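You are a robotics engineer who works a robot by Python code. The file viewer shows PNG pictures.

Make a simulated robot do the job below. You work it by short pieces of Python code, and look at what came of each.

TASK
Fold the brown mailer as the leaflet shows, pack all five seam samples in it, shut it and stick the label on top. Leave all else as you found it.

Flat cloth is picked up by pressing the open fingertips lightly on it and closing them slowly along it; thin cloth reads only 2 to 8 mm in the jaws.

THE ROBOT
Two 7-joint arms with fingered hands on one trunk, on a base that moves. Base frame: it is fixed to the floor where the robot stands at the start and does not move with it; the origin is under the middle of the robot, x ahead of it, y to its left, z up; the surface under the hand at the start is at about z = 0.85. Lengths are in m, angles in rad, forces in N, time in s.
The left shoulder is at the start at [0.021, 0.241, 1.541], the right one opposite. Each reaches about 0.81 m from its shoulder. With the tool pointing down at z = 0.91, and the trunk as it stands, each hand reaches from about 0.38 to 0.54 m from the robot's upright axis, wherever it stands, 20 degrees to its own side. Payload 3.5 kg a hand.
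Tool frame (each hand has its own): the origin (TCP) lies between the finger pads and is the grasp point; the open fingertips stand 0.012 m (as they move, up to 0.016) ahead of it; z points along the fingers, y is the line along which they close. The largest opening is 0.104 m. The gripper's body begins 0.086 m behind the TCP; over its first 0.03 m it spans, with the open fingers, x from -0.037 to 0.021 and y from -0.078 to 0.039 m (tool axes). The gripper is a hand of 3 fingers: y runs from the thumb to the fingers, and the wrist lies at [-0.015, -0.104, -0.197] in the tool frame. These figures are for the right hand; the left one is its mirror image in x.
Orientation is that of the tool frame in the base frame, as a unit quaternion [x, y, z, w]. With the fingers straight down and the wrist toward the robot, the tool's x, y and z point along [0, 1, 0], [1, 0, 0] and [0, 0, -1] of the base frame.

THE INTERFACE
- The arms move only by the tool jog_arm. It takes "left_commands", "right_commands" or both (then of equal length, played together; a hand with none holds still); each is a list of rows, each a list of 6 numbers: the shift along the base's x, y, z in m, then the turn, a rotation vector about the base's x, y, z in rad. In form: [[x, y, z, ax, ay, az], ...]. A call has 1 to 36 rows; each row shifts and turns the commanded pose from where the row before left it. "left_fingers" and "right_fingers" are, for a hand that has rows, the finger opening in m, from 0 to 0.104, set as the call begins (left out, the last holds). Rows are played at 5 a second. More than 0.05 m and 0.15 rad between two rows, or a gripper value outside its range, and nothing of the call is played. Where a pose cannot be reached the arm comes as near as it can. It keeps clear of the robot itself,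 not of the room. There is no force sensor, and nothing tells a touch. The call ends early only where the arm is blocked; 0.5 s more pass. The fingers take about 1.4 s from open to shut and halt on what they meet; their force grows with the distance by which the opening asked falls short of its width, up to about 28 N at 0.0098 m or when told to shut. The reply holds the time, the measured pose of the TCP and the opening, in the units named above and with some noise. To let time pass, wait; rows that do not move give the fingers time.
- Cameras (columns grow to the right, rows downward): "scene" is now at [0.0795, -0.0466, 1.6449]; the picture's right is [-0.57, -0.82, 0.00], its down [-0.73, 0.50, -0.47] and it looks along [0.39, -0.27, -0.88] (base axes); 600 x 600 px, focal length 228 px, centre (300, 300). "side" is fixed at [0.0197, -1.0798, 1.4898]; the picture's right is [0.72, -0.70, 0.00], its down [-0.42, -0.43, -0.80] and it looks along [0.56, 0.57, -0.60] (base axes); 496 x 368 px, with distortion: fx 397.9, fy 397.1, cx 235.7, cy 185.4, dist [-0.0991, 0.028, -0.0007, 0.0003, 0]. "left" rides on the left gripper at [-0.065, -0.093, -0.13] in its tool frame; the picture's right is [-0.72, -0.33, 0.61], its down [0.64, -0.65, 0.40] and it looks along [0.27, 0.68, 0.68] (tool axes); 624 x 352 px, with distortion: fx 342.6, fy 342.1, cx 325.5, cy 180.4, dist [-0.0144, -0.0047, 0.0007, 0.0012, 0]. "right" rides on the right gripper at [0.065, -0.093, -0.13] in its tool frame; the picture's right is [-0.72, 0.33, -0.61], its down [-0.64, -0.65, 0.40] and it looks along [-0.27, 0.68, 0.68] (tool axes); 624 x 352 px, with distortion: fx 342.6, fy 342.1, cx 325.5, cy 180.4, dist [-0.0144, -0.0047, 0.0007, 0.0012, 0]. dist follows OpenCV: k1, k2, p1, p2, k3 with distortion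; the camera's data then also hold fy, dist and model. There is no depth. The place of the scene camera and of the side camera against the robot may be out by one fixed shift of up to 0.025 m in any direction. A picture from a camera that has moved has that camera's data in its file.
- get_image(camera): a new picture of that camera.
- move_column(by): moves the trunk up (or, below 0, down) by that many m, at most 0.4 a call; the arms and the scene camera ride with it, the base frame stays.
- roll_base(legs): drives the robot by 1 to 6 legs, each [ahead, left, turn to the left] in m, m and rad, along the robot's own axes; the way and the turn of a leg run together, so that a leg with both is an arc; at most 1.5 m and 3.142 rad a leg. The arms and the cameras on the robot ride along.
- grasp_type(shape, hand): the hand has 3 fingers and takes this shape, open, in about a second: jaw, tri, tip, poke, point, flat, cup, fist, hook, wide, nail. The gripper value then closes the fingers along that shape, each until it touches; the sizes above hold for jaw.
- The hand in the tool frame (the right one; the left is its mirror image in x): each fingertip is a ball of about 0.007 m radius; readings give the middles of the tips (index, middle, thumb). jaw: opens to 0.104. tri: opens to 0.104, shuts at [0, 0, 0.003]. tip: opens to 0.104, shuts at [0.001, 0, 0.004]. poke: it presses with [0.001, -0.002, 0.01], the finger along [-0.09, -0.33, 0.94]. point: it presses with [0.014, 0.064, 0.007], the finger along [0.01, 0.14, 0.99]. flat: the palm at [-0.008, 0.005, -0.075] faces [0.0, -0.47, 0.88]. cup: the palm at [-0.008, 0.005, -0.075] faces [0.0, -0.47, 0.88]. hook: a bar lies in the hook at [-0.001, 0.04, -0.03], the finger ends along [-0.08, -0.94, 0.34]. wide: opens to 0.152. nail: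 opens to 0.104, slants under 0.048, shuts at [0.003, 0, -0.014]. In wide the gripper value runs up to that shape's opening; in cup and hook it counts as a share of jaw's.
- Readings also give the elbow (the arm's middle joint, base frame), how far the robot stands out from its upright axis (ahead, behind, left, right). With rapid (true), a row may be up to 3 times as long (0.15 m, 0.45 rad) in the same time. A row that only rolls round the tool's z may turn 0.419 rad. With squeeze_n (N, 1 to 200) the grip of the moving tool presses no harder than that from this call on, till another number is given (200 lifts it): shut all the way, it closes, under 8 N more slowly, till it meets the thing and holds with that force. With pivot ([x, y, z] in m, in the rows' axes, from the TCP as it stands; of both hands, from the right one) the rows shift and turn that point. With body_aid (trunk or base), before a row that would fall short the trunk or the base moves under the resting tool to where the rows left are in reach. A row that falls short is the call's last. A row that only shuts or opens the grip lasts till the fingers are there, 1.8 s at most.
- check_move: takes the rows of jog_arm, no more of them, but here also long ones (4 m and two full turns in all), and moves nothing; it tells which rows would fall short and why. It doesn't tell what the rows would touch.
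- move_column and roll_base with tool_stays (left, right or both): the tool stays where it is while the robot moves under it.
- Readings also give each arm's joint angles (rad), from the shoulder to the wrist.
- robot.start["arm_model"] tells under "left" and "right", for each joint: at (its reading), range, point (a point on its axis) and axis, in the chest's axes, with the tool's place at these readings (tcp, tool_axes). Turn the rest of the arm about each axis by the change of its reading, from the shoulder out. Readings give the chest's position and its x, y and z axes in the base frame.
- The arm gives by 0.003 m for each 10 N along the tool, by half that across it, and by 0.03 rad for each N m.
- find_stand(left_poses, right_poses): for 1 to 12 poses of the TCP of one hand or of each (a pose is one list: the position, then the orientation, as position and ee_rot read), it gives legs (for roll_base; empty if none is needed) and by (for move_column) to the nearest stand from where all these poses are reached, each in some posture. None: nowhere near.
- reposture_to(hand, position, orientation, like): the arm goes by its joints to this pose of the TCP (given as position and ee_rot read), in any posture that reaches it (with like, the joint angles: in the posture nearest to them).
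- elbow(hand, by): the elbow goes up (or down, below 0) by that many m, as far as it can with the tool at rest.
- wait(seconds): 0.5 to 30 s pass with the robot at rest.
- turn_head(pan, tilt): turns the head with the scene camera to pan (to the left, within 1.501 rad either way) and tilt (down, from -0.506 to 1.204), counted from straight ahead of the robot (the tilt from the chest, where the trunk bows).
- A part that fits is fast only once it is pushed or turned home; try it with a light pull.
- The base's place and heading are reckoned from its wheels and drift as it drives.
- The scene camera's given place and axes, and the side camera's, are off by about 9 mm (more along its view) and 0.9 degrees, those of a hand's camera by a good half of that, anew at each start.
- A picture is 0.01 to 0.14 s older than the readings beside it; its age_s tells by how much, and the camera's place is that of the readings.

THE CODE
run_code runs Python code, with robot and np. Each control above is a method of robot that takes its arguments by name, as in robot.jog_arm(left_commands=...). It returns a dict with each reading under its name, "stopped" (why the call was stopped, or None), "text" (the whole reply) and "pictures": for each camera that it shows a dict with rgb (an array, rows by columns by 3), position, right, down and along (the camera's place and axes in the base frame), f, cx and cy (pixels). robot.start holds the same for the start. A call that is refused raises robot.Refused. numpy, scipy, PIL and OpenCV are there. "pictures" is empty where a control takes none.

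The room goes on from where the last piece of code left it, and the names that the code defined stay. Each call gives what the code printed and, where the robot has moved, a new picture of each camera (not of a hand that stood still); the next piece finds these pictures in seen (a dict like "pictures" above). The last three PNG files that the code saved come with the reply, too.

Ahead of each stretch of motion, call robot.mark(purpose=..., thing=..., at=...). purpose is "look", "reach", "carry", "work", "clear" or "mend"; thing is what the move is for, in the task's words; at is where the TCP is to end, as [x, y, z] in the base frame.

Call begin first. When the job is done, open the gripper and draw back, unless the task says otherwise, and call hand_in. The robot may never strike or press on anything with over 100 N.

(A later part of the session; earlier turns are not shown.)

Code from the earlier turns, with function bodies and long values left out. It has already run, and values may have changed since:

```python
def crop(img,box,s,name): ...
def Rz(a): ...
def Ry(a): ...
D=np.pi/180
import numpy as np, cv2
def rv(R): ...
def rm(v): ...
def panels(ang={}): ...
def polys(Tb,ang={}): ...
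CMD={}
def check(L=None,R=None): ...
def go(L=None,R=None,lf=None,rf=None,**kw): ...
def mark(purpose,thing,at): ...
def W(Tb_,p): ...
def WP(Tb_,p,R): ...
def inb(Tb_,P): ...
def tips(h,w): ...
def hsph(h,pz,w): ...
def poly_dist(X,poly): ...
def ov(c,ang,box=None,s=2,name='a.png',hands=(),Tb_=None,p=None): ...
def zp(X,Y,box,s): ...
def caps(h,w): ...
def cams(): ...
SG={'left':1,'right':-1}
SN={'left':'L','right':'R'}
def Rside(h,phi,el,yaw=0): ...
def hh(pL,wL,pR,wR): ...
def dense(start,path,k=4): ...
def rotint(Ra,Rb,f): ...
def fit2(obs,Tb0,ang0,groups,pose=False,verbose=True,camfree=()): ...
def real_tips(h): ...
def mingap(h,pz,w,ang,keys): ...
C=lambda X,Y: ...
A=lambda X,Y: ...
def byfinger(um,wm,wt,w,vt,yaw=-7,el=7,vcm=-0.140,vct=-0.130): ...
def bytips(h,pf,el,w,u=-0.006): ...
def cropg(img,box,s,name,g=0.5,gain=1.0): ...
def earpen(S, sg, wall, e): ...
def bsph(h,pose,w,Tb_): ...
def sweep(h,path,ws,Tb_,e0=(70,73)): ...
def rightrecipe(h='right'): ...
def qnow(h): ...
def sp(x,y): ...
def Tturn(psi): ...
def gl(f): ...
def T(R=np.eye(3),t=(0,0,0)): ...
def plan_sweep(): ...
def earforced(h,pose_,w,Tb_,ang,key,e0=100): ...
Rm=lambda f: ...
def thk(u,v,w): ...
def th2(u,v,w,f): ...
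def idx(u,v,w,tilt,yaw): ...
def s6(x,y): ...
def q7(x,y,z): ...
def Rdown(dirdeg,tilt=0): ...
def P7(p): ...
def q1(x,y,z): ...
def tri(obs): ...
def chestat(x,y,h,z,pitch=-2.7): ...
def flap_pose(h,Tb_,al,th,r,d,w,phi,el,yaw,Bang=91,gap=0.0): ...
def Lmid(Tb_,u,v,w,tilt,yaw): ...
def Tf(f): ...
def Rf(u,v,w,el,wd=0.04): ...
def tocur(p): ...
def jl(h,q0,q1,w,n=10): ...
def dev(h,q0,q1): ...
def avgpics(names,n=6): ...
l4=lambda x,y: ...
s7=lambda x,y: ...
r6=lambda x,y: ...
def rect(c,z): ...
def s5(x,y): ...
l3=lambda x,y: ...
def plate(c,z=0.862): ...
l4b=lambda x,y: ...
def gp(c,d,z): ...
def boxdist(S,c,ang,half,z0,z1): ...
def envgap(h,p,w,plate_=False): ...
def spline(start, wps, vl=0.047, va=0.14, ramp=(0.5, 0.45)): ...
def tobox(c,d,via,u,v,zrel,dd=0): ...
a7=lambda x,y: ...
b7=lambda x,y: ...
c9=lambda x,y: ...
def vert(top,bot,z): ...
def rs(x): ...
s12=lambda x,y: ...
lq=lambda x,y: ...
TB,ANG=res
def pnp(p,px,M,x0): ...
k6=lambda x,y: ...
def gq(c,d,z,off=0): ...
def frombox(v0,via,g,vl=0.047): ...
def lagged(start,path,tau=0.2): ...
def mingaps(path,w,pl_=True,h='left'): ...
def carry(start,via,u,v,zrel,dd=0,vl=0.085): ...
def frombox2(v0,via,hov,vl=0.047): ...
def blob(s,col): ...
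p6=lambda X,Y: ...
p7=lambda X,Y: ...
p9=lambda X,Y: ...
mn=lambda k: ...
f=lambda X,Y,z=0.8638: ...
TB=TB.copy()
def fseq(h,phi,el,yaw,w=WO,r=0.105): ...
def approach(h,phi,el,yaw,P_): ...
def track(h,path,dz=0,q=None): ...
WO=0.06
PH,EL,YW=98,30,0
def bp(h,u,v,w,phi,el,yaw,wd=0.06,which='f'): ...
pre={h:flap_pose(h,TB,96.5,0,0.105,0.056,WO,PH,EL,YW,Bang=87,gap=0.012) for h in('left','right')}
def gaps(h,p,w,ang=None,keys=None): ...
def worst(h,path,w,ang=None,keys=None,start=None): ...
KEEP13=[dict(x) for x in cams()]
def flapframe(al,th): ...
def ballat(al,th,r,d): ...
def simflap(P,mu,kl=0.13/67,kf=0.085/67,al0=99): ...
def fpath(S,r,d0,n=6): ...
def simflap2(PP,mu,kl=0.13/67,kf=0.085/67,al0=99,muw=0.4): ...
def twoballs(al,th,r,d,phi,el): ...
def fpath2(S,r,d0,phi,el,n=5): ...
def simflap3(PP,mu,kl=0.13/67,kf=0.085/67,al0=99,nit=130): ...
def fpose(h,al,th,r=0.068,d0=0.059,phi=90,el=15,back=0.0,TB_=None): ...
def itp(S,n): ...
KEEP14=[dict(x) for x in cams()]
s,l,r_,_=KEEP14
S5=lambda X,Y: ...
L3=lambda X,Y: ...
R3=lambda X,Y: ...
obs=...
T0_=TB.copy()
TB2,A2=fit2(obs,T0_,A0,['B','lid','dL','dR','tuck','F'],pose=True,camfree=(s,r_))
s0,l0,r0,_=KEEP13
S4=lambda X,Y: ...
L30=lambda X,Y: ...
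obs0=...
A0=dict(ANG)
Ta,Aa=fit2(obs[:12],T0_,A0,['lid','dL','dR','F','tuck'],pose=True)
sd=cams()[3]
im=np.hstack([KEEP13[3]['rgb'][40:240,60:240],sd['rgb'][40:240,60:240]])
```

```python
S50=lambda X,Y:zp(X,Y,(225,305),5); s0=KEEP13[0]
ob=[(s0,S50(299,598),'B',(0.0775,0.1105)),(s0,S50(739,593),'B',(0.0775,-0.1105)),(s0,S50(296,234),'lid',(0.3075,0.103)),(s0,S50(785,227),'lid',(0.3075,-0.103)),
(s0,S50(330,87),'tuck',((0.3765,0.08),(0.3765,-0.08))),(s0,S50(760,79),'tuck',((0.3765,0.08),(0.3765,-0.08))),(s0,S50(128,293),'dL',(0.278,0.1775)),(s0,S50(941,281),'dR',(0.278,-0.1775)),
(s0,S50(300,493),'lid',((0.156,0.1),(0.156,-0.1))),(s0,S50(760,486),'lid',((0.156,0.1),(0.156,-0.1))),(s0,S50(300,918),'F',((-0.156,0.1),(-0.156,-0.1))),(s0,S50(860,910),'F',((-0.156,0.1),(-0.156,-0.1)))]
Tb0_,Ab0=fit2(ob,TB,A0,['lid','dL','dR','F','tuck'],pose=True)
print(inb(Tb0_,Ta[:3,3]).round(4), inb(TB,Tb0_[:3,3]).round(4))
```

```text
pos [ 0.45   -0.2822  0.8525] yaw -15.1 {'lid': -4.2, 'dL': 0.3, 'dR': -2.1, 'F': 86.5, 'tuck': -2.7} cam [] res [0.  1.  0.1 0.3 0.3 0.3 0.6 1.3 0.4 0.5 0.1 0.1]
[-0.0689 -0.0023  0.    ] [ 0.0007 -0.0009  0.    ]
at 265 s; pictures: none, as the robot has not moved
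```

```python
TBp=TB.copy()                      # box before it slid
TB=TB.copy(); TB[:3,3]=TBp[:3,3]+TBp[:3,:3]@np.array([-0.0689,-0.0023,0]); TB[:3,:3]=Rz(-0.3*D)@TB[:3,:3]
ANG.update(lid=-3.5,dL=0,dR=0,tuck=0)
def shifted(T_,du,dv=0,dyaw=0):
    T2=T_.copy(); T2[:3,3]=T_[:3,3]+T_[:3,:3]@[du,dv,0]; T2[:3,:3]=Rz(dyaw*D)@T_[:3,:3]; return T2
def hinge(B): return np.array([0.0775+0.0785*np.cos(B*D),0,0.0785*np.sin(B*D)])
def pinchpose(h,T_,al,th,psi,r=0.095,d=0.05,el=40,B=None,pitch=None):
    B=np.interp(al,[80,96],[90,87]) if B is None else B
    o,er,ed,no=flapframe(al,th); p=hinge(B)+[0,0.1085,0]+r*er+d*ed+0.00125*no
    R=Ry(((al if pitch is None else pitch)-90)*D)@Rside(h,90,el,-psi)
    p=p*[1,SG[h],1]+[0,0,0.0015 if h=='left' else 0]
    return WP(T_,p-R@np.array([0,0,0.0035]),R)
for h in('left','right'): print(h,(TB[:3,:3].T@pinchpose(h,TB,50,95,75)[1]).round(2).T)
def foldseq(du):
    # al, th, psi, share of the way back
    return [(96,0,0,0),(96,0,8,0.06),(95.5,4,17,0.15),(95,12,26,0.26),(94,21,34,0.37),(93,30,42,0.48),(92,40,49,0.59),(91,50,55,0.69),(90,60,61,0.78),(89,70,66,0.86),(88,80,71,0.93),(87,89,75,0.98),(86,96,77,1),(80,96,77,1),(72,96,77,1),(64,96,77,1),(57,96,77,1),(52,96,77,1)]
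for du in (0.10,0.13,0.16):
  for dz in (0,0.1):
    out=[]
    for h in('left','right'):
        P_=[pinchpose(h,shifted(TB,du*k),al,th,psi) for al,th,psi,k in foldseq(du)]
        path=spline(CMD[h],[P_[0]])+P_[1:]; Q,e,m=track(h,path,dz); out.append(P_)
        print(du,dz,h,'err %.3f'%e,m.round(2),Q[-6].round(2),Q[-1].round(2))
  print('hh',[int(hh(a,0.003,b,0.003)*1000) for a,b in zip(*out)])
```

```text
left [[ 0.02  0.17 -0.99]
 [ 0.2   0.97  0.17]
 [ 0.98 -0.2  -0.02]]
right [[-0.02  0.17  0.99]
 [ 0.2  -0.97  0.17]
 [ 0.98  0.2  -0.02]]
0.1 0 left err 0.116 [0.77 0.15 0.   0.05 0.   0.21 1.74] [ 0.27 -0.25 -0.81  1.89  2.04  1.69 -1.08] [-0.08 -0.18 -0.78  1.61  1.29  1.23 -0.17]
0.1 0 right err 0.176 [0.45 0.38 0.   0.09 1.19 0.28 0.03] [ 0.16  0.02 -0.53  2.23 -0.84 -1.57  1.88] [-0.23  0.09 -0.54  1.93 -1.67 -0.99  2.98]
0.1 0.1 left err 0.012 [1.07 0.19 1.23 0.37 1.23 0.5  0.  ] [ 0.14 -0.22 -0.75  1.67 -1.15 -1.45  2.32] [ 0.14 -0.09 -1.01  1.15 -1.64 -1.51  3.  ]
0.1 0.1 right err 0.013 [0.92 0.26 0.53 0.32 1.21 0.75 0.  ] [-0.08 -0.14 -0.36  2.   -0.98 -1.1   2.01] [-0.04  0.22 -0.77  1.51 -1.65 -1.25  3.  ]
hh [294, 296, 295, 291, 260, 221, 183, 148, 112, 79, 36, -5, -30, -30, -30, -30, -30, -30]
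0.13 0 left err 0.121 [0.77 0.16 0.   0.09 0.   0.25 1.77] [ 0.36 -0.24 -0.77  1.81  2.11  1.68 -1.05] [ 0.01 -0.19 -0.76  1.54  1.35  1.23 -0.17]
0.13 0 right err 0.133 [0.56 0.37 0.   0.16 1.22 0.32 0.05] [ 0.26  0.04 -0.52  2.14 -0.77 -1.57  1.92] [-0.15  0.06 -0.5   1.86 -1.64 -0.95  2.96]
0.13 0.1 left err 0.013 [1.13 0.18 1.23 0.4  1.24 0.55 0.  ] [ 0.24 -0.22 -0.73  1.58 -1.09 -1.45  2.34] [ 0.21 -0.12 -0.97  1.07 -1.62 -1.46  3.  ]
0.13 0.1 right err 0.013 [1.01 0.26 0.53 0.37 1.22 0.81 0.  ] [ 0.02 -0.14 -0.34  1.9  -0.95 -1.11  2.01] [ 0.02  0.19 -0.73  1.44 -1.64 -1.2   3.  ]
hh [294, 296, 295, 291, 260, 221, 183, 148, 112, 79, 36, -5, -30, -30, -30, -30, -30, -30]
0.16 0 left err 0.124 [0.77 0.16 0.   0.13 0.   0.28 1.8 ] [ 0.45 -0.24 -0.73  1.71  2.18  1.65 -1.02] [ 0.11 -0.19 -0.74  1.46  1.41  1.23 -0.17]
0.16 0 right err 0.108 [0.61 0.36 0.   0.22 1.25 0.36 0.06] [ 0.34  0.04 -0.51  2.03 -0.73 -1.55  1.94] [-0.06  0.03 -0.47  1.79 -1.61 -0.92  2.94]
0.16 0.1 left err 0.014 [1.19 0.18 1.23 0.44 1.25 0.58 0.  ] [ 0.33 -0.22 -0.7   1.48 -1.03 -1.43  2.36] [ 0.28 -0.16 -0.93  0.98 -1.61 -1.42  3.  ]
0.16 0.1 right err 0.013 [1.1  0.26 0.53 0.43 1.23 0.83 0.  ] [ 0.12 -0.14 -0.32  1.8  -0.92 -1.11  2.02] [ 0.09  0.15 -0.7   1.36 -1.64 -1.15  3.  ]
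hh [294, 296, 295, 291, 260, 221, 183, 148, 112, 79, 36, -5, -30, -30, -30, -30, -30, -30]
at 265 s; pictures: none, as the robot has not moved
```

```python
def qpose(h,T_,al,th,psi,r=0.105,d=0.045,el=75,pitch=None,B=None,up=0.0):
    B=np.interp(al,[80,96],[90,87]) if B is None else B
    o,er,ed,no=flapframe(al,th); p=hinge(B)+[0,0.1085,0]+r*er+d*ed+0.00125*no
    R=Ry(((al if pitch is None else pitch)-90)*D)@Rside(h,270,el,-psi)
    p=p*[1,SG[h],1]+[0,0,0.0015 if h=='left' else 0]
    return WP(T_,p-R@np.array([0,0,0.0035+up]),R)
def qseq():
    return [(96,0,0,0),(96,0,7,0.06),(95.5,6,15,0.15),(95,15,24,0.26),(94,24,32,0.37),(93,33,40,0.48),(92,42,48,0.59),(91,51,56,0.69),(90,60,64,0.78),(89,69,72,0.86),(88,78,80,0.93),(87,87,88,0.98),(86,96,96,1),(80,96,96,1),(72,96,96,1),(64,96,96,1),(57,96,96,1),(50,96,96,1)]
def toQ(h,el):
    P0=qpose(h,TB,96,0,0,el=el,up=0.05)
    mids=[bp(h,0.10,0.215,0.19,115,15+(el-15)*0.25,0,which='c'),bp(h,0.10,0.215,0.23,170,15+(el-15)*0.6,0,which='c'),bp(h,0.10,0.20,0.25,225,15+(el-15)*0.9,0,which='c')]
    return dense(CMD[h],mids+[P0,qpose(h,TB,96,0,0,el=el)],4)
for el in (50,70,90):
  for dz in (0,0.1,0.2):
    out=[]
    for h in('left','right'):
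        P_=[qpose(h,shifted(TB,0.08*k),al,th,psi,el=el) for al,th,psi,k in qseq()]
        a=toQ(h,el); Q,e,m=track(h,a+P_[1:],dz); out.append(P_)
        print(el,dz,h,'err %.3f'%e,m.round(2),Q[len(a)-1].round(2),Q[-6].round(2),Q[-1].round(2))
  print('hh',min([int(hh(a,0.003,b,0.003)*1000) for a,b in zip(*out)]))
```

```text
50 0 left err 0.038 [0.76 0.19 1.15 0.15 0.   0.13 0.36] [ 1.43  0.45 -1.42  1.09 -0.81  1.77  0.52] [ 0.73  0.47 -0.87  2.24 -2.67  1.29  2.64] [-0.39 -0.14 -0.36  2.23 -2.58  0.5   0.91]
50 0 right err 0.011 [0.78 0.92 0.79 0.09 0.28 0.   0.54] [ 1.59  0.64 -1.75  0.97 -0.66  1.92  0.17] [ 0.62  0.98 -0.67  2.3  -2.27  0.93  2.46] [-0.37  0.53 -0.2   2.3  -2.34  0.25  1.3 ]
50 0.1 left err 0.013 [0.83 0.26 1.15 0.4  0.   0.18 0.7 ] [ 1.25  0.35 -1.4   0.88 -0.96  1.75  0.32] [ 0.34  0.33 -0.7   2.08 -2.83  1.07  2.3 ] [-0.27  0.12 -0.5   1.87 -2.22  0.06  0.74]
50 0.1 right err 0.007 [0.88 0.92 0.87 0.34 0.34 0.   0.76] [ 1.36  0.52 -1.68  0.72 -0.81  1.9  -0.02] [ 0.31  0.83 -0.6   2.13 -2.41  0.77  2.24] [-0.18  0.73 -0.61  1.93 -2.12 -0.24  1.15]
50 0.2 left err 0.319 [1.42 0.   0.72 0.   0.   0.   0.  ] [ 1.15 -0.01 -1.32  0.11 -1.21  1.84 -0.14] [ 0.82  0.57 -1.51  1.84 -2.86  0.7  -3.  ] [ 0.27  0.6  -1.41  2.25 -2.86  1.03 -3.  ]
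50 0.2 right err 0.394 [0.96 0.   0.59 0.   0.   0.   0.  ] [ 1.16  0.2  -1.27  0.08 -1.34  1.97 -0.37] [ 0.79  0.94 -1.46  1.88 -2.86  0.35 -3.  ] [-0.19  0.39 -0.36  1.44 -2.86 -0.62 -3.  ]
hh 113
70 0 left err 0.026 [0.98 0.37 0.88 0.14 0.   0.08 0.15] [ 1.62  0.3  -1.68  1.02 -0.8   1.81  0.68] [ 1.11  0.58 -1.08  2.04 -2.16  1.19  2.85] [-0.17 -0.03 -0.43  2.36 -2.86  0.98  1.63]
70 0 right err 0.003 [0.98 0.94 0.63 0.09 0.3  0.   0.46] [ 1.73  0.54 -1.93  1.05 -0.74  1.89  0.38] [ 1.08  1.01 -1.02  2.09 -1.8   0.99  2.49] [-0.17  0.73 -0.25  2.41 -2.56  0.64  2.  ]
70 0.1 left err 0.008 [0.87 0.34 0.96 0.38 0.   0.15 0.31] [ 1.39  0.23 -1.61  0.85 -1.01  1.77  0.54] [ 0.82  0.54 -1.05  1.93 -2.35  1.06  2.69] [-0.28 -0.06 -0.34  2.06 -2.71  0.64  1.31]
70 0.1 right err 0.000 [0.92 0.88 0.77 0.34 0.37 0.06 0.64] [ 1.47  0.48 -1.79  0.88 -0.94  1.83  0.28] [ 0.78  0.93 -0.97  1.97 -1.97  0.86  2.36] [-0.23  0.62 -0.33  2.11 -2.41  0.37  1.64]
70 0.2 left err 0.002 [0.96 0.33 1.07 0.17 0.09 0.18 0.56] [ 1.2  -0.07 -1.46  0.21 -1.31  1.81  0.17] [ 0.57  0.43 -0.94  1.7  -2.45  0.9   2.44] [-0.19  0.08 -0.44  1.67 -2.44  0.27  1.16]
70 0.2 right err 0.001 [1.06 0.55 0.93 0.16 0.54 0.09 0.86] [ 1.22  0.15 -1.6   0.2  -1.24  1.88 -0.09] [ 0.58  0.8  -0.93  1.74 -2.02  0.72  2.14] [-0.02  0.71 -0.73  1.72 -1.94 -0.06  1.24]
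hh 116
90 0 left err 0.002 [1.18 0.47 0.6  0.19 0.12 0.   0.07] [ 1.74  0.07 -1.97  0.85 -0.73  1.9   0.77] [ 1.56  0.6  -1.55  1.76 -1.49  0.91  2.77] [ 0.45  0.48 -0.81  2.33 -2.74  1.2   2.58]
90 0 right err 0.001 [1.07 0.76 0.42 0.15 0.52 0.   0.45] [ 1.84  0.36 -2.14  1.05 -0.76  1.88  0.55] [ 1.39  0.92 -1.33  1.78 -1.35  1.09  2.39] [ 0.43  1.11 -0.72  2.37 -2.34  0.71  2.53]
90 0.1 left err 0.000 [1.31 0.4  0.7  0.42 0.05 0.06 0.25] [ 1.49 -0.   -1.87  0.65 -0.98  1.86  0.66] [ 1.24  0.56 -1.44  1.66 -1.71  0.89  2.67] [ 0.16  0.39 -0.7   2.1  -2.81  0.92  2.29]
90 0.1 right err 0.000 [1.28 0.73 0.58 0.38 0.49 0.07 0.63] [ 1.56  0.33 -1.98  0.9  -0.99  1.83  0.5 ] [ 1.12  0.87 -1.26  1.69 -1.49  0.98  2.27] [ 0.13  0.9  -0.61  2.13 -2.37  0.59  2.2 ]
90 0.2 left err 0.420 [1.   0.   0.97 0.   1.15 0.06 0.  ] [ 1.23 -0.23 -1.57  0.12 -1.46  1.85  0.37] [ 1.91 -0.4  -1.29  0.03 -1.47  1.84 -0.72] [ 1.73 -0.4  -1.3   0.03 -1.48  1.1  -3.  ]
90 0.2 right err 0.002 [1.2  0.46 0.79 0.16 0.68 0.11 0.89] [ 1.26  0.1  -1.76  0.35 -1.32  1.85  0.24] [ 0.87  0.74 -1.15  1.47 -1.58  0.92  2.07] [ 0.05  0.71 -0.62  1.8  -2.18  0.42  1.76]
hh 118
at 265 s; pictures: none, as the robot has not moved
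```

```python
def pseq(psim):
    S=[(96,0,0,0),(96,0,8,0.06),(95.5,4,17,0.15),(95,12,26,0.26),(94,21,34,0.37),(93,30,41,0.48),(91,40,47,0.59),(89,50,52,0.69),(87,60,56,0.78),(85,70,59,0.86),(83,80,62,0.93),(81,89,64,0.98),(79,97,65,1),(73,97,65,1),(66,97,65,1),(59,97,65,1),(52,97,65,1)]
    return [(a,t,p if p<41 else 41+(p-41)*(psim-41)/24,k) for a,t,p,k in S]
def flapgap(h,p,T_,al,th,w=0.0025):
    a_=dict(ANG); a_.update(B=90,lid=90-al,dL=th,dR=th); Sx=hsph(h,p,w); pl=polys(T_,a_)
    tp=np.array([p[0]+p[1]@t for t in np.array(tips(h,w))]); far=np.linalg.norm(Sx[:,None,:3]-tp[None],axis=2).min(1)>0.007
    return {k:int(1000*((poly_dist(Sx[far,:3],pl[k])-Sx[far,3]).min())) for k in ('d'+SN[h],'lid','tuck','F','t'+SN[h])}
for el in (15,25):
  for psim in (58,65):
    for du in (0.11,):
        out=[]
        for h in('left','right'):
            P_=[pinchpose(h,shifted(TB,du*k),al,th,psi,el=el,pitch=90,d=0.053) for al,th,psi,k in pseq(psim)]; out.append(P_)
            for dz in (0,0.1):
                Q,e,m=track(h,spline(CMD[h],[P_[0]])+P_[1:],dz); print(el,psim,du,dz,h,'err %.3f'%e,m.round(2),Q[-1].round(2))
        print('hh',min([int(hh(a,0.003,b,0.003)*1000) for a,b in zip(*out)]),flapgap('left',out[0][12],shifted(TB,du),79,97),flapgap('left',out[0][-1],shifted(TB,du),52,97))
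        print(check(L=out[0],R=out[1]))
```

```text
15 58 0.11 0 left err 0.000 [0.94 0.31 1.02 0.25 0.27 0.85 2.13] [-0.21 -0.09 -0.63  2.01  1.9   0.78 -0.75]
15 58 0.11 0.1 left err 0.073 [0.78 0.   1.19 0.56 1.91 1.68 1.51] [-0.36 -0.4  -0.13  1.66  0.55  0.2   0.35]
15 58 0.11 0 right err 0.000 [0.78 0.24 1.1  0.21 2.07 1.36 0.68] [-0.37 -0.16 -0.1   2.21 -0.37 -0.4   1.59]
15 58 0.11 0.1 right err 0.000 [0.81 0.12 1.2  0.53 2.26 1.37 0.86] [-0.34 -0.25  0.04  1.84  0.06 -0.03  1.14]
Traceback (most recent call last):
  File "code245", line 16, in <module>
    print('hh',min([int(hh(a,0.003,b,0.003)*1000) for a,b in zip(*out)]),flapgap('left',out[0][12],shifted(TB,du),79,97),flapgap('left',out[0][-1],shifted(TB,du),52,97))
                                                                         ~~~~~~~^^^^^^^^^^^^^^^^^^^^^^^^^^^^^^^^^^^^^^^^
  File "code245", line 5, in flapgap
    a_=dict(ANG); a_.update(B=90,lid=90-al,dL=th,dR=th); Sx=hsph(h,p,w); pl=polys(T_,a_)
                                                                            ~~~~~^^^^^^^
TypeError: hinge() takes 1 positional argument but 3 were given
at 265 s; pictures: none, as the robot has not moved
```

```python
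lidhinge=hinge
import dis,io,contextlib
b=io.StringIO()
with contextlib.redirect_stdout(b): dis.dis(panels)
txt=b.getvalue(); lines=txt.split('\n')
idx=[i for i,l in enumerate(lines) if 'hinge' in l]; print(len(idx))
print('\n'.join(' '.join(l.split()[-3:]) for l in lines[idx[0]-2:idx[0]+34]))
print('....'); print('\n'.join(' '.join(l.split()[-3:]) for l in lines[idx[1]-2:idx[1]+34]))
import gc,types
old=[o for o in gc.get_objects() if isinstance(o,types.FunctionType) and o.__name__=='hinge']; print([(o.__code__.co_argcount,o.__code__.co_filename) for o in old])
print(panels.__code__.co_filename)
import linecache; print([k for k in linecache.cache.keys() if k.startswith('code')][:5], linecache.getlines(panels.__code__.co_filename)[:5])
```

```text
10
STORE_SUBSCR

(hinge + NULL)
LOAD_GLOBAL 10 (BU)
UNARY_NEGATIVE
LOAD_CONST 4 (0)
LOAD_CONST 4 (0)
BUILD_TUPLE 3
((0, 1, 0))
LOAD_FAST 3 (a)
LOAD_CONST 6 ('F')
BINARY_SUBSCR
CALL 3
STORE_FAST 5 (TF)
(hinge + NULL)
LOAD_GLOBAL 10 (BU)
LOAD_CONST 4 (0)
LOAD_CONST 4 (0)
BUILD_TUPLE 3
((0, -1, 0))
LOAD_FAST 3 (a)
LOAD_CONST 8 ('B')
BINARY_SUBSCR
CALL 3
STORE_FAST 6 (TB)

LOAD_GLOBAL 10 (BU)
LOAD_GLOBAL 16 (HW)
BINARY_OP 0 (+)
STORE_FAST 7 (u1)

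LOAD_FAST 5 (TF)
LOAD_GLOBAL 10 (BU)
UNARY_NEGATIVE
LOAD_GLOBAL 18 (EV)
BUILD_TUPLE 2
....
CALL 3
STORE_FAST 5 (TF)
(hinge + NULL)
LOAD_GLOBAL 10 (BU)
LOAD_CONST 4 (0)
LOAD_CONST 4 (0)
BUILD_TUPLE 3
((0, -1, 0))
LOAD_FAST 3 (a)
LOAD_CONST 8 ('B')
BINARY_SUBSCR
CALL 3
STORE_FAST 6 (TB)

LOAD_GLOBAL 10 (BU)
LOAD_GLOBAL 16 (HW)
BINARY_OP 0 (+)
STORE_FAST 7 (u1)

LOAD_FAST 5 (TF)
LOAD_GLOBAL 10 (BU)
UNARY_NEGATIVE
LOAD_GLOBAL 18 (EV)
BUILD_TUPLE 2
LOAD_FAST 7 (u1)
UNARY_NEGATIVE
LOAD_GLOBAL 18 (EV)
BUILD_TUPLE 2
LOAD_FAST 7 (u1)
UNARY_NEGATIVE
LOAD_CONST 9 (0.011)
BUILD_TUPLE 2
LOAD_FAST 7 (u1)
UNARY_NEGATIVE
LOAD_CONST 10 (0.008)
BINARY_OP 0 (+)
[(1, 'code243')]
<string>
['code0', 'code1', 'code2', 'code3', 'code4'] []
at 265 s; pictures: none, as the robot has not moved
```

```python
def hinge(p,ax,deg):
    M=np.eye(4); M[:3,:3]=rm(np.array(ax,float)*deg*D); M[:3,3]=np.array(p,float)-M[:3,:3]@np.array(p,float); return M
print(flap_pose('left',TBp,96.5,0,0.105,0.056,WO,PH,EL,YW,Bang=87,gap=0.012)[0]-pre['left'][0])
def pinchpose(h,T_,al,th,psi,r=0.095,d=0.053,el=20,pitch=90,B=None):
    B=np.interp(al,[80,96],[90,87]) if B is None else B
    o,er,ed,no=flapframe(al,th); p=lidhinge(B)+[0,0.1085,0]+r*er+d*ed+0.00125*no
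    R=Ry((pitch-90)*D)@Rside(h,90,el,-psi)
    p=p*[1,SG[h],1]+[0,0,0.0015 if h=='left' else 0]
    return WP(T_,p-R@np.array([0,0,0.0035]),R)
for el in (15,25):
  for psim in (58,65):
    for du in (0.11,):
        out=[]
        for h in('left','right'):
            P_=[pinchpose(h,shifted(TB,du*k),al,th,psi,el=el) for al,th,psi,k in pseq(psim)]; out.append(P_)
        print(el,psim,'hh',min([int(hh(a,0.003,b,0.003)*1000) for a,b in zip(*out)]),flapgap('left',out[0][12],shifted(TB,du),79,97),flapgap('left',out[0][-1],shifted(TB,du),52,97))
        print(check(L=out[0],R=out[1]))
```

```text
[ 0.14215972 -0.03592507 -0.19702605]
15 58 hh 119 {'dL': 205, 'lid': 204, 'tuck': 325, 'F': 147, 'tL': 156} {'dL': 203, 'lid': 201, 'tuck': 337, 'F': 106, 'tL': 117}
check(17 rows/1): every row is in reach
True
15 65 hh 75 {'dL': 207, 'lid': 205, 'tuck': 327, 'F': 146, 'tL': 156} {'dL': 205, 'lid': 203, 'tuck': 339, 'F': 106, 'tL': 118}
check(17 rows/1): every row is in reach
True
25 58 hh 98 {'dL': 207, 'lid': 206, 'tuck': 327, 'F': 169, 'tL': 161} {'dL': 205, 'lid': 203, 'tuck': 339, 'F': 119, 'tL': 123}
check(17 rows/1): every row is in reach
True
25 65 hh 65 {'dL': 209, 'lid': 207, 'tuck': 329, 'F': 168, 'tL': 162} {'dL': 207, 'lid': 205, 'tuck': 341, 'F': 118, 'tL': 124}
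check(17 rows/1): every row is in reach
True
at 265 s; pictures: scene, side
```

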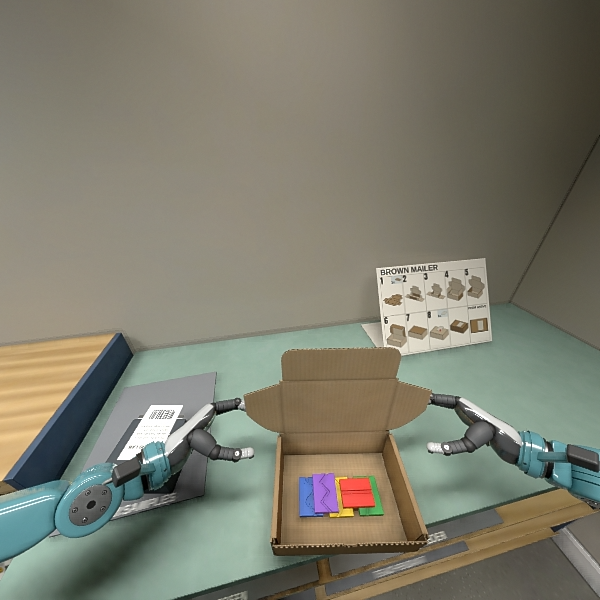

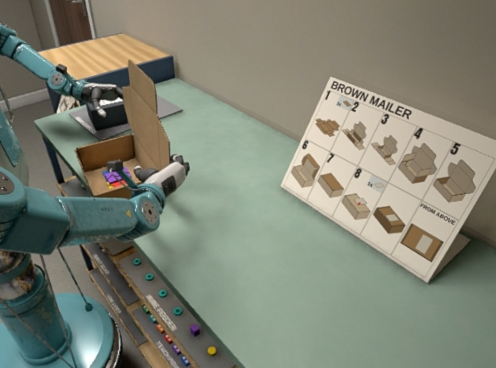

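```python
def hinge(p,ax,rad):
    M=np.eye(4); M[:3,:3]=rm(np.array(ax,float)*rad); M[:3,3]=np.array(p,float)-M[:3,:3]@np.array(p,float); return M
print(flap_pose('left',TBp,96.5,0,0.105,0.056,WO,PH,EL,YW,Bang=87,gap=0.012)[0]-pre['left'][0])
for el in (15,25):
  for psim in (58,65):
    du=0.11; P_=[pinchpose('left',shifted(TB,du*k),al,th,psi,el=el) for al,th,psi,k in pseq(psim)]
    print(el,psim,[flapgap('left',P_[i],shifted(TB,du*pseq(psim)[i][3]),*pseq(psim)[i][:2]) for i in (0,3,12,16)])
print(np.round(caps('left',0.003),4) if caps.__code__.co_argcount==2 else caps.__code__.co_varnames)
```

```text
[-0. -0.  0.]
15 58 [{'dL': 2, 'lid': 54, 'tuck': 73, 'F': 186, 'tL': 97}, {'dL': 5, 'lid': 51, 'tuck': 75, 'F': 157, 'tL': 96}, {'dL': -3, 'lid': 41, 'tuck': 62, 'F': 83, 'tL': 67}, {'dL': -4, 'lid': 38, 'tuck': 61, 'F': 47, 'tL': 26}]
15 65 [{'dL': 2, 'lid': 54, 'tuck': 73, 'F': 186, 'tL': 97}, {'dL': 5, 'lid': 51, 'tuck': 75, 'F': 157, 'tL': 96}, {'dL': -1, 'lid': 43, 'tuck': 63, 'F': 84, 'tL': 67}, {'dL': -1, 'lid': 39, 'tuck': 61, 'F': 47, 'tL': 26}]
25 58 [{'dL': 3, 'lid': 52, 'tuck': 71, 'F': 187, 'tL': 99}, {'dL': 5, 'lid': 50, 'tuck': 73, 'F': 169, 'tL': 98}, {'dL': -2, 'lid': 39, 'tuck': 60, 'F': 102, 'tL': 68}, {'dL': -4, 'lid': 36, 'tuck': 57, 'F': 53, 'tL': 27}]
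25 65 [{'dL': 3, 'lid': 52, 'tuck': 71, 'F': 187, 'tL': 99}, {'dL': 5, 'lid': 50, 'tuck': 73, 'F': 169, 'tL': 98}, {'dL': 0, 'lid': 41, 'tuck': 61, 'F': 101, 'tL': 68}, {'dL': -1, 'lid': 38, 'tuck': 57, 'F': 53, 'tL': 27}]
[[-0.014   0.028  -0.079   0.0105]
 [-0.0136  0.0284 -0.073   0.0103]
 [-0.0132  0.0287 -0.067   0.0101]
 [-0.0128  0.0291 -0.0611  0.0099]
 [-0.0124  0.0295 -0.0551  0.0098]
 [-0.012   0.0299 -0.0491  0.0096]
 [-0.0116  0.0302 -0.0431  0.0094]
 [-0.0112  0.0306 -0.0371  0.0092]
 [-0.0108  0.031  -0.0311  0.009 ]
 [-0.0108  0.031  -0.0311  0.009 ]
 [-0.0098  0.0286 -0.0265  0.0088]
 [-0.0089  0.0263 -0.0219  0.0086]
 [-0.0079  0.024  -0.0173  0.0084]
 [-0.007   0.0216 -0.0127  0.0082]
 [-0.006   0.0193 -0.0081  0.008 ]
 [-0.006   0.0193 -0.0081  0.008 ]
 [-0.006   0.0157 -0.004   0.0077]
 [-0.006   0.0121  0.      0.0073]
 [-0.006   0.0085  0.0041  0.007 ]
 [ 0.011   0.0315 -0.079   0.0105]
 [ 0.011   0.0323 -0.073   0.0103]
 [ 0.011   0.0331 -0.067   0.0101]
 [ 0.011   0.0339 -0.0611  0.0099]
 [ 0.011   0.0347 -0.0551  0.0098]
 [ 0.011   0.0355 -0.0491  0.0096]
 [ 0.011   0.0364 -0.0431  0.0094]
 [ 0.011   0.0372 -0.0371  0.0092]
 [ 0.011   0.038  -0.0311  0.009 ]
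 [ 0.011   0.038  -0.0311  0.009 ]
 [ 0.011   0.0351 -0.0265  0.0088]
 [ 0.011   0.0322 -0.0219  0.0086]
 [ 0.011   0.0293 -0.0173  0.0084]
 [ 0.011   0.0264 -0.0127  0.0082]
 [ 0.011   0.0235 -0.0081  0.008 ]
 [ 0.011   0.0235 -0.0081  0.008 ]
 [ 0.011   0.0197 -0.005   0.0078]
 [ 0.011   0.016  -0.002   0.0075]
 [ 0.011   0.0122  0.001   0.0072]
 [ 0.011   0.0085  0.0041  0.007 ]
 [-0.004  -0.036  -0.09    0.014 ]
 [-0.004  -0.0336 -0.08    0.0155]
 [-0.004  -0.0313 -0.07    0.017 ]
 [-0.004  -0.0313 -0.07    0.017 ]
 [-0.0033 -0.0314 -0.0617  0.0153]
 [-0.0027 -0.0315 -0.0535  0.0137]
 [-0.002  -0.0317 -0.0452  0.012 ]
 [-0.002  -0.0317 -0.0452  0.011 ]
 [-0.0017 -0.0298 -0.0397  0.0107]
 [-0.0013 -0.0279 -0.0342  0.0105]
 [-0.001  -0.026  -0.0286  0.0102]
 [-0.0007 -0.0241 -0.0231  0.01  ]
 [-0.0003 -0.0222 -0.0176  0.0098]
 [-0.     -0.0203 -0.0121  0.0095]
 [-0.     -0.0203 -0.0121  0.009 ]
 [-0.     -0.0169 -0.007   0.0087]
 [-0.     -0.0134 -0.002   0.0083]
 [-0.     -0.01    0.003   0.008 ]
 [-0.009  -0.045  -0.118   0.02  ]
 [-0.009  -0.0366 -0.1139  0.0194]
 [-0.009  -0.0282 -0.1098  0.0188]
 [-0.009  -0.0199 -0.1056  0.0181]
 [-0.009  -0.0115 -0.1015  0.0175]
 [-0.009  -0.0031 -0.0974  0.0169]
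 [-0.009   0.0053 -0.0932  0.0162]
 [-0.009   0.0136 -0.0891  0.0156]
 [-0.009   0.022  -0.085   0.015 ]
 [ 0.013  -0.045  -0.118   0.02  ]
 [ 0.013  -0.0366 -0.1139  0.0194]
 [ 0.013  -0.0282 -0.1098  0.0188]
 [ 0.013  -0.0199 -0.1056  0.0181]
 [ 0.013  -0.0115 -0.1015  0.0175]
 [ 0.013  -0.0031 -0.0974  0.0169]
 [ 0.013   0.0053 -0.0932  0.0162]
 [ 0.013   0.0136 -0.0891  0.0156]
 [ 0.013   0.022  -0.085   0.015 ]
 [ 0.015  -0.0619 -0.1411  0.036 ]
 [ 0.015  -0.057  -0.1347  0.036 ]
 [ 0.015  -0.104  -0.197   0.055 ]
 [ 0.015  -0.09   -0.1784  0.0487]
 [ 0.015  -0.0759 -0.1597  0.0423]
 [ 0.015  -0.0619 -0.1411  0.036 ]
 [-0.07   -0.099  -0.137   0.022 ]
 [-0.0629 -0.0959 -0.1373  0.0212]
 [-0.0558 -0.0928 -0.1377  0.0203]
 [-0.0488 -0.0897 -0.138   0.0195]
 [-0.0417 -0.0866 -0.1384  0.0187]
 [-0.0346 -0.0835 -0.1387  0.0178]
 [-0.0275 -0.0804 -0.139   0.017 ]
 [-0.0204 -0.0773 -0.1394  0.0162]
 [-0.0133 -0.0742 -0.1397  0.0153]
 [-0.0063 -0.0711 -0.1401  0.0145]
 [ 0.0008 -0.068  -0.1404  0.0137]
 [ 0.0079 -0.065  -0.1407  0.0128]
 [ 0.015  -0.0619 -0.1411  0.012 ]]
at 265 s; pictures: none, as the robot has not moved
```

```python
P0={h:pinchpose(h,TB,96,0,0) for h in('left','right')}
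pa={}
for h in P0:
    mid=(CMD[h][0]*0.5+P0[h][0]*0.5+TB[:3,0]*0.006,rotint(CMD[h][1],P0[h][1],0.5))
    pa[h]=spline(CMD[h],[mid,P0[h]],vl=0.026); print(h,len(pa[h]),inb(TB,CMD[h][0]).round(3),inb(TB,P0[h][0]).round(3),[int(1000*gaps(h,p,WO)['d'+SN[h]]) for p in pa[h]])
if check(L=pa['left'],R=pa['right']):
    mark('mend','dust flaps of the mailer lid',P0['left'][0])
    print(go(L=pa['left'],R=pa['right']))
    avgpics(['scene','left','right'],3); KEEP15=[dict(x) for x in cams()]
    ov('scene',ANG,(215,335,465,575),4,'o.png',('left','right'),TB)
    ov('left',ANG,(200,0,624,352),3,'ol.png',('left',),TB)
    ov('right',ANG,(0,0,424,352),3,'or.png',('right',),TB)
```

```text
left 4 [0.056 0.164 0.138] [0.093 0.165 0.175] [4, 16, 25, 28]
right 4 [ 0.057 -0.159  0.137] [ 0.093 -0.165  0.174] [6, 17, 25, 29]
check(4 rows/1): every row is in reach
 l P [ 0.5122 -0.1307  1.0264] err mm [-1.  -0.6 -1.5] rot [ 0.005  0.007 -0.003] w 0.0595 q [ 1.2   1.1  -1.71  2.06  2.25  0.18  0.28] 
    tips [[-0.0063, 0.037, 0.0036], [0.0106, 0.037, 0.0041], [0.0001, -0.0377, 0.0024]]
 r P [ 0.4308 -0.4493  1.0254] err mm [ 0.  -0.1 -1. ] rot [ 0.007  0.005 -0.003] w 0.0606 q [ 1.18  1.36 -1.67  1.85  0.29  0.38  2.24] 
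    tips [[0.006, 0.0373, 0.0033], [-0.0112, 0.0373, 0.0041], [0.0001, -0.0385, 0.0031]]
 t 265.8 chest z 1.267 stopped None {"left joints allow a turn about the tool's z of": [0.0, -0.524], "right joints allow a turn about the tool's z of": [0.175, -2.094]}
True
at 266 s; pictures: scene, right, left, side, o.png, ol.png, or.png
```

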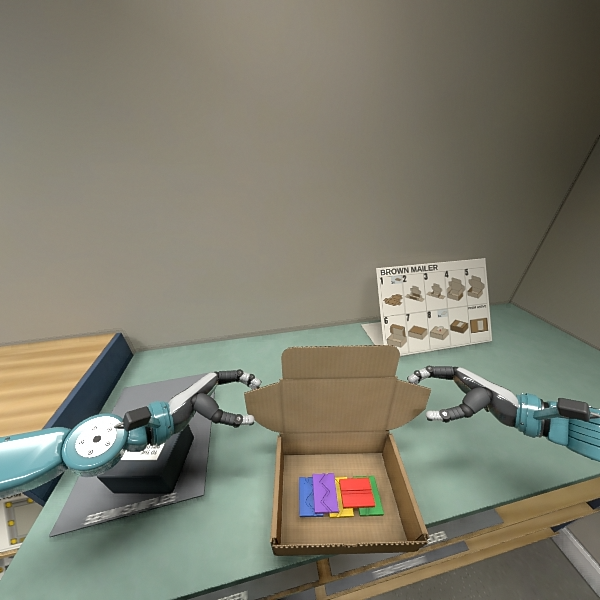

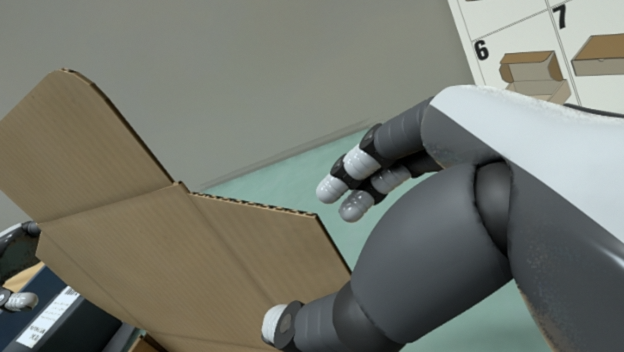

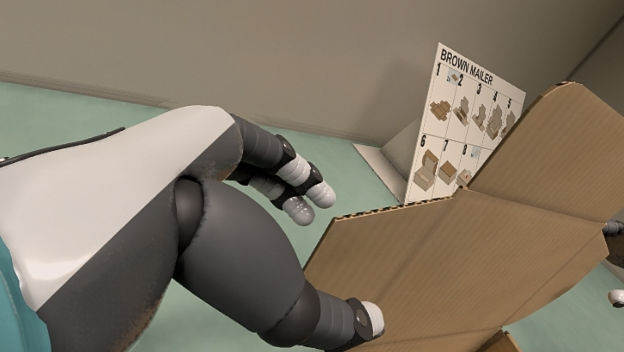

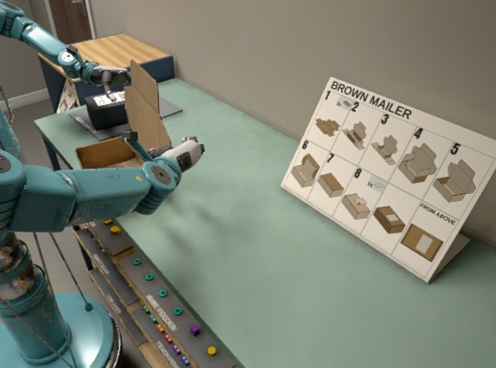

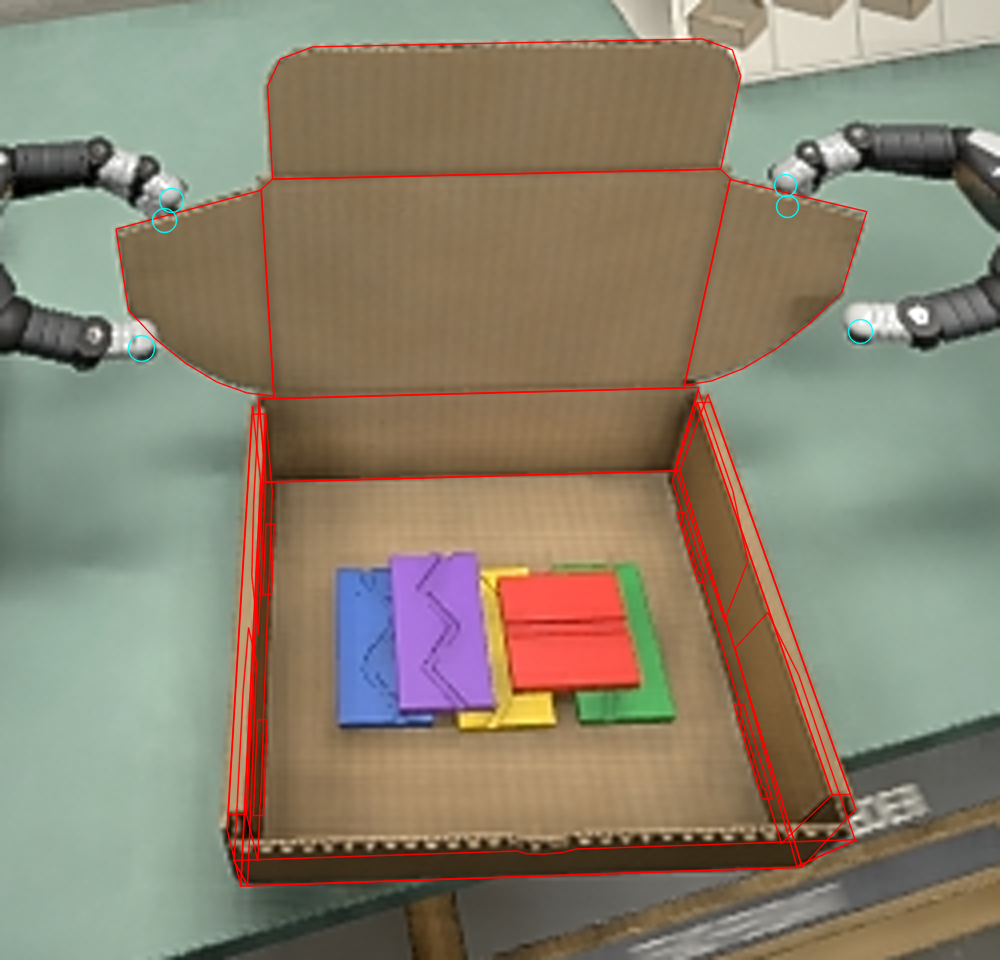

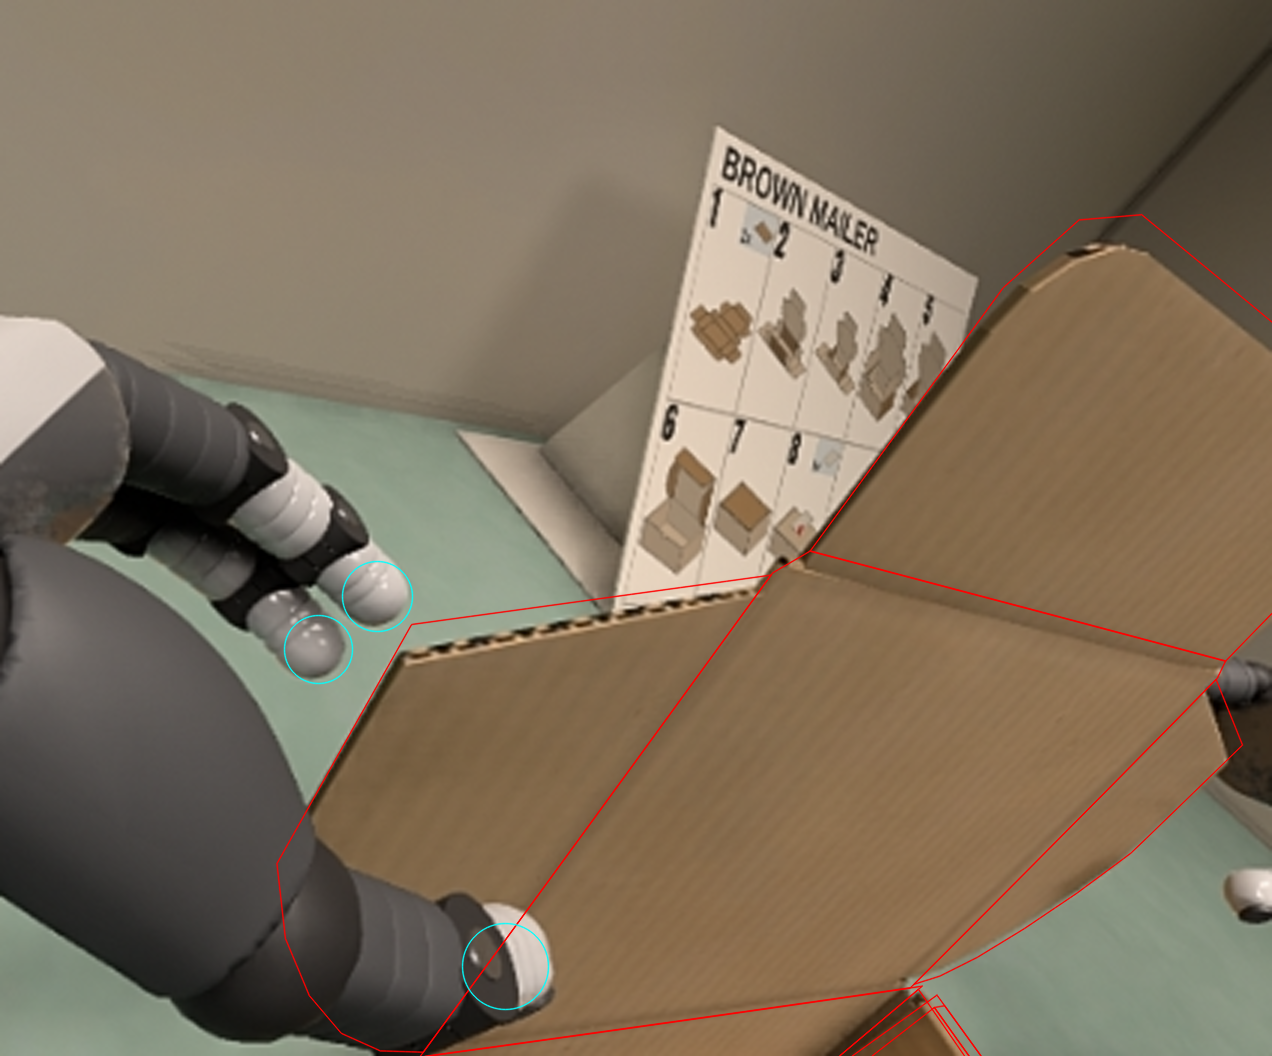

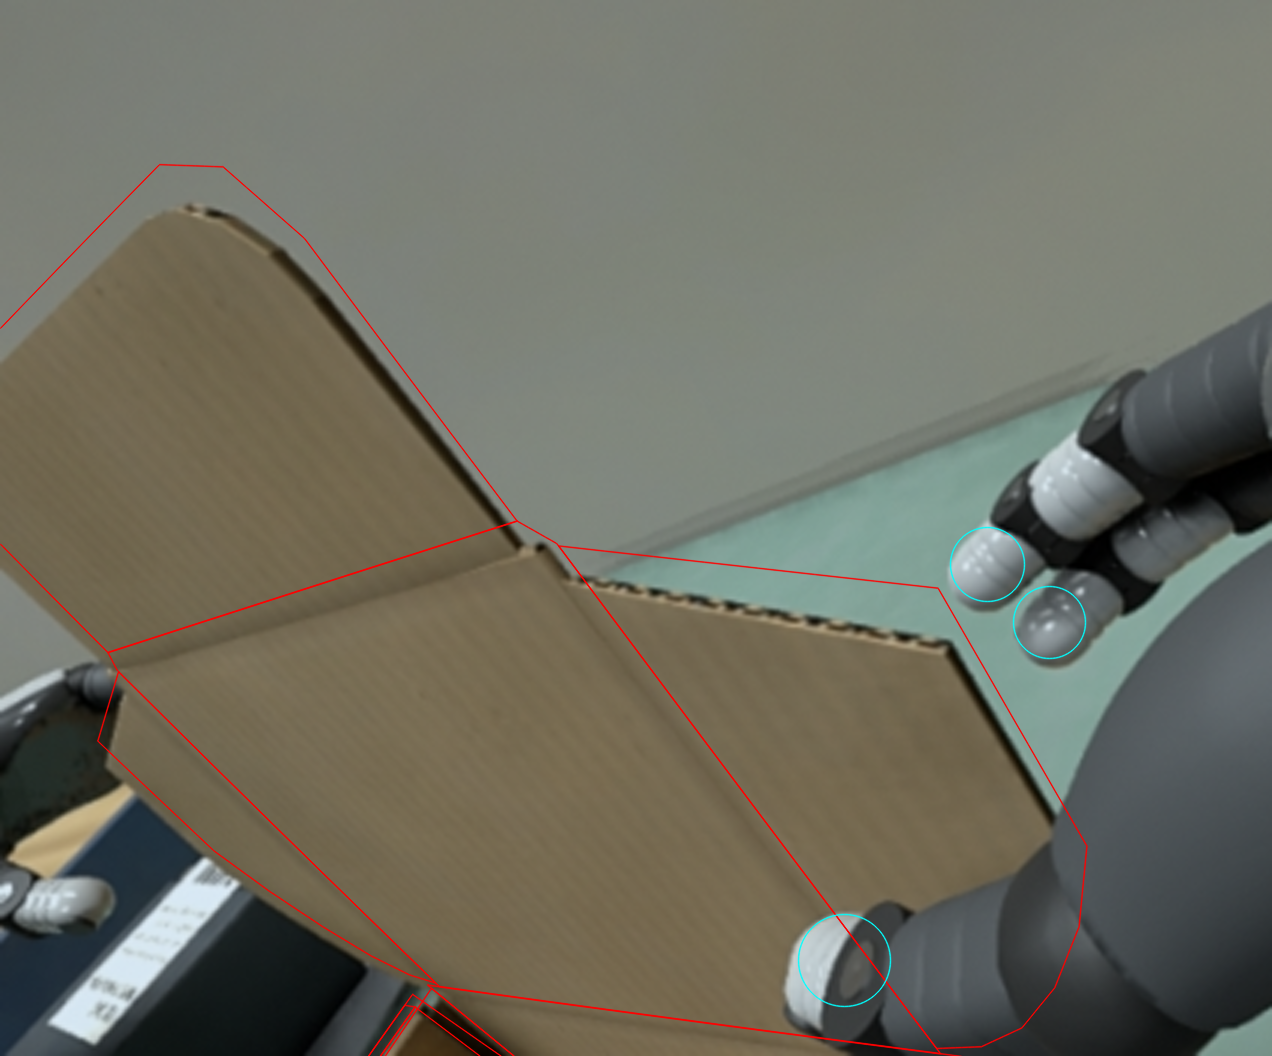

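```python
DU=0.11; SEQ=pseq(66)
def fold_rows(h,S): return [pinchpose(h,shifted(TB,DU*k),al,th,psi) for al,th,psi,k in S]
FL,FR=fold_rows('left',SEQ),fold_rows('right',SEQ)
print([round(np.linalg.norm(rv(b[1]@a[1].T)),3) for a,b in zip(FL,FL[1:])],[round(np.linalg.norm(b[0]-a[0]),3) for a,b in zip(FL,FL[1:])])
ok=check(L=dense(CMD['left'],FL[1:],2),R=dense(CMD['right'],FR[1:],2))
print(min(gaps('left',p,0.003)['lab'] for p in FL))
if ok:
    print(go(L=[CMD['left']],R=[CMD['right']],lf=0.0,rf=0.0,squeeze_n=25))
```

```text
[np.float64(0.14), np.float64(0.157), np.float64(0.157), np.float64(0.14), np.float64(0.122), np.float64(0.109), np.float64(0.091), np.float64(0.073), np.float64(0.055), np.float64(0.055), np.float64(0.036), np.float64(0.018), np.float64(0.0), np.float64(0.0), np.float64(0.0), np.float64(0.0)] [np.float64(0.006), np.float64(0.005), np.float64(0.004), np.float64(0.003), np.float64(0.004), np.float64(0.005), np.float64(0.007), np.float64(0.008), np.float64(0.009), np.float64(0.009), np.float64(0.009), np.float64(0.008), np.float64(0.011), np.float64(0.013), np.float64(0.013), np.float64(0.013)]
check(32 rows/1): every row is in reach
0.0967659927336379
 l P [ 0.5134 -0.131   1.0258] err mm [ 0.2 -0.9 -2.1] rot [ 0.005  0.007 -0.003] w 0.0000 q [ 1.2   1.1  -1.71  2.06  2.25  0.18  0.28] 
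    tips [[-0.0071, 0.0042, 0.004], [0.014, 0.0034, 0.003], [0.0004, -0.008, 0.0029]]
 r P [ 0.4311 -0.449   1.0251] err mm [ 0.3  0.2 -1.3] rot [ 0.008  0.007 -0.007] w 0.0000 q [ 1.18  1.36 -1.67  1.85  0.29  0.38  2.24] 
    tips [[0.0069, 0.0028, 0.0036], [-0.0097, 0.0027, 0.0018], [0.0008, -0.0096, 0.003]]
 t 268.9 chest z 1.267 stopped None {"left joints allow a turn about the tool's z of": [0.0, -0.524], "right joints allow a turn about the tool's z of": [0.175, -2.094]}
True
at 269 s; pictures: scene, right, left, side
```

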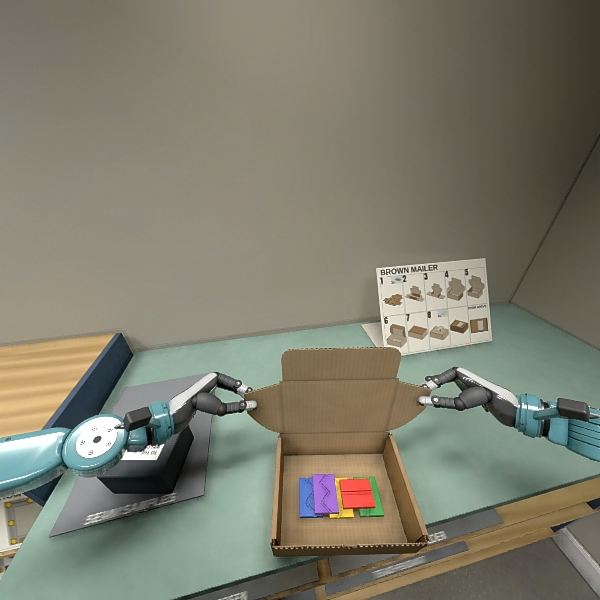

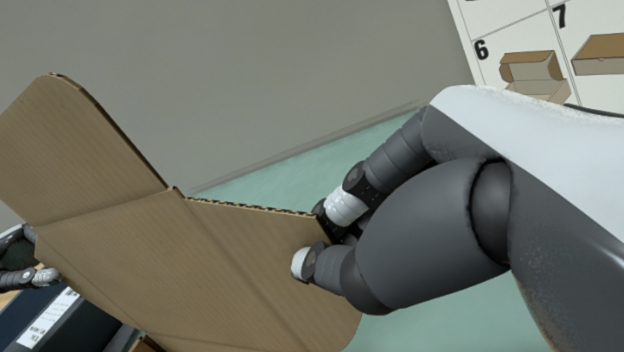

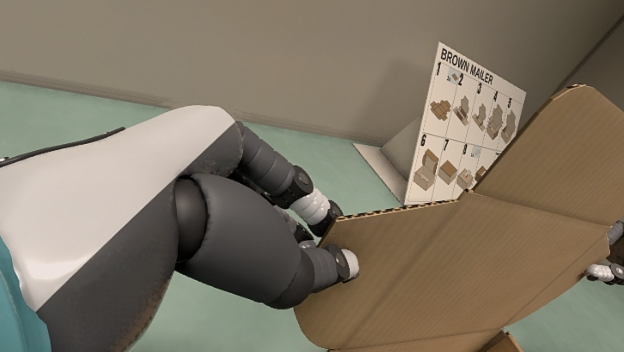

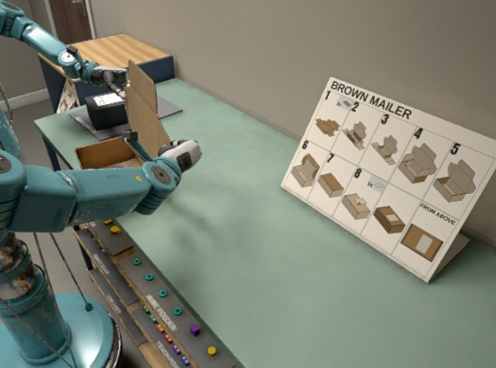

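```python
Sx=itp(SEQ[:7],3)[2::2]
LL_,RR_=fold_rows('left',Sx),fold_rows('right',Sx); print(Sx[-1],len(Sx))
if check(L=LL_,R=RR_):
    mark('work','dust flaps of the mailer lid',LL_[-1][0])
    print(go(L=LL_,R=RR_))
    avgpics(['scene','left','right'],3); KEEP16=[dict(x) for x in cams()]
    T1=shifted(TB,DU*Sx[-1][3]); A1=dict(ANG); A1.update(B=88,lid=1,dL=40,dR=40)
    ov('scene',A1,(215,300,465,540),4,'o.png',('left','right'),T1)
    ov('left',A1,(200,0,624,352),3,'ol.png',('left',),T1)
    ov('right',A1,(0,0,424,352),3,'or.png',('right',),T1)
```

```text
[91.   40.   47.25  0.59] 9
check(9 rows/1): every row is in reach
 l P [ 0.5271 -0.1449  1.027 ] err mm [-0.9  2.1 -2.2] rot [ 0.003  0.008 -0.003] w 0.0000 q [ 1.15  0.7  -1.81  2.3   2.76  1.6  -0.07] 
    tips [[-0.0057, 0.0041, 0.0039], [0.0116, 0.0035, 0.0038], [0.0011, -0.0077, 0.0021]]
 r P [ 0.4496 -0.4435  1.0291] err mm [-2.3 -1.9  1.4] rot [ 0.001  0.009 -0.005] w 0.0000 q [-0.15  0.55 -0.15  2.35 -0.09 -0.78  1.95] 
    tips [[0.0075, 0.0021, 0.0043], [-0.0108, 0.0039, 0.0025], [-0.0008, -0.0077, 0.0014]]
 t 271.8 chest z 1.2663 stopped None {"left joints allow a turn about the tool's z of": [3.84, -0.175], "right joints allow a turn about the tool's z of": [1.92, -5.585]}
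True
at 272 s; pictures: scene, right, left, side, o.png, ol.png, or.png
```

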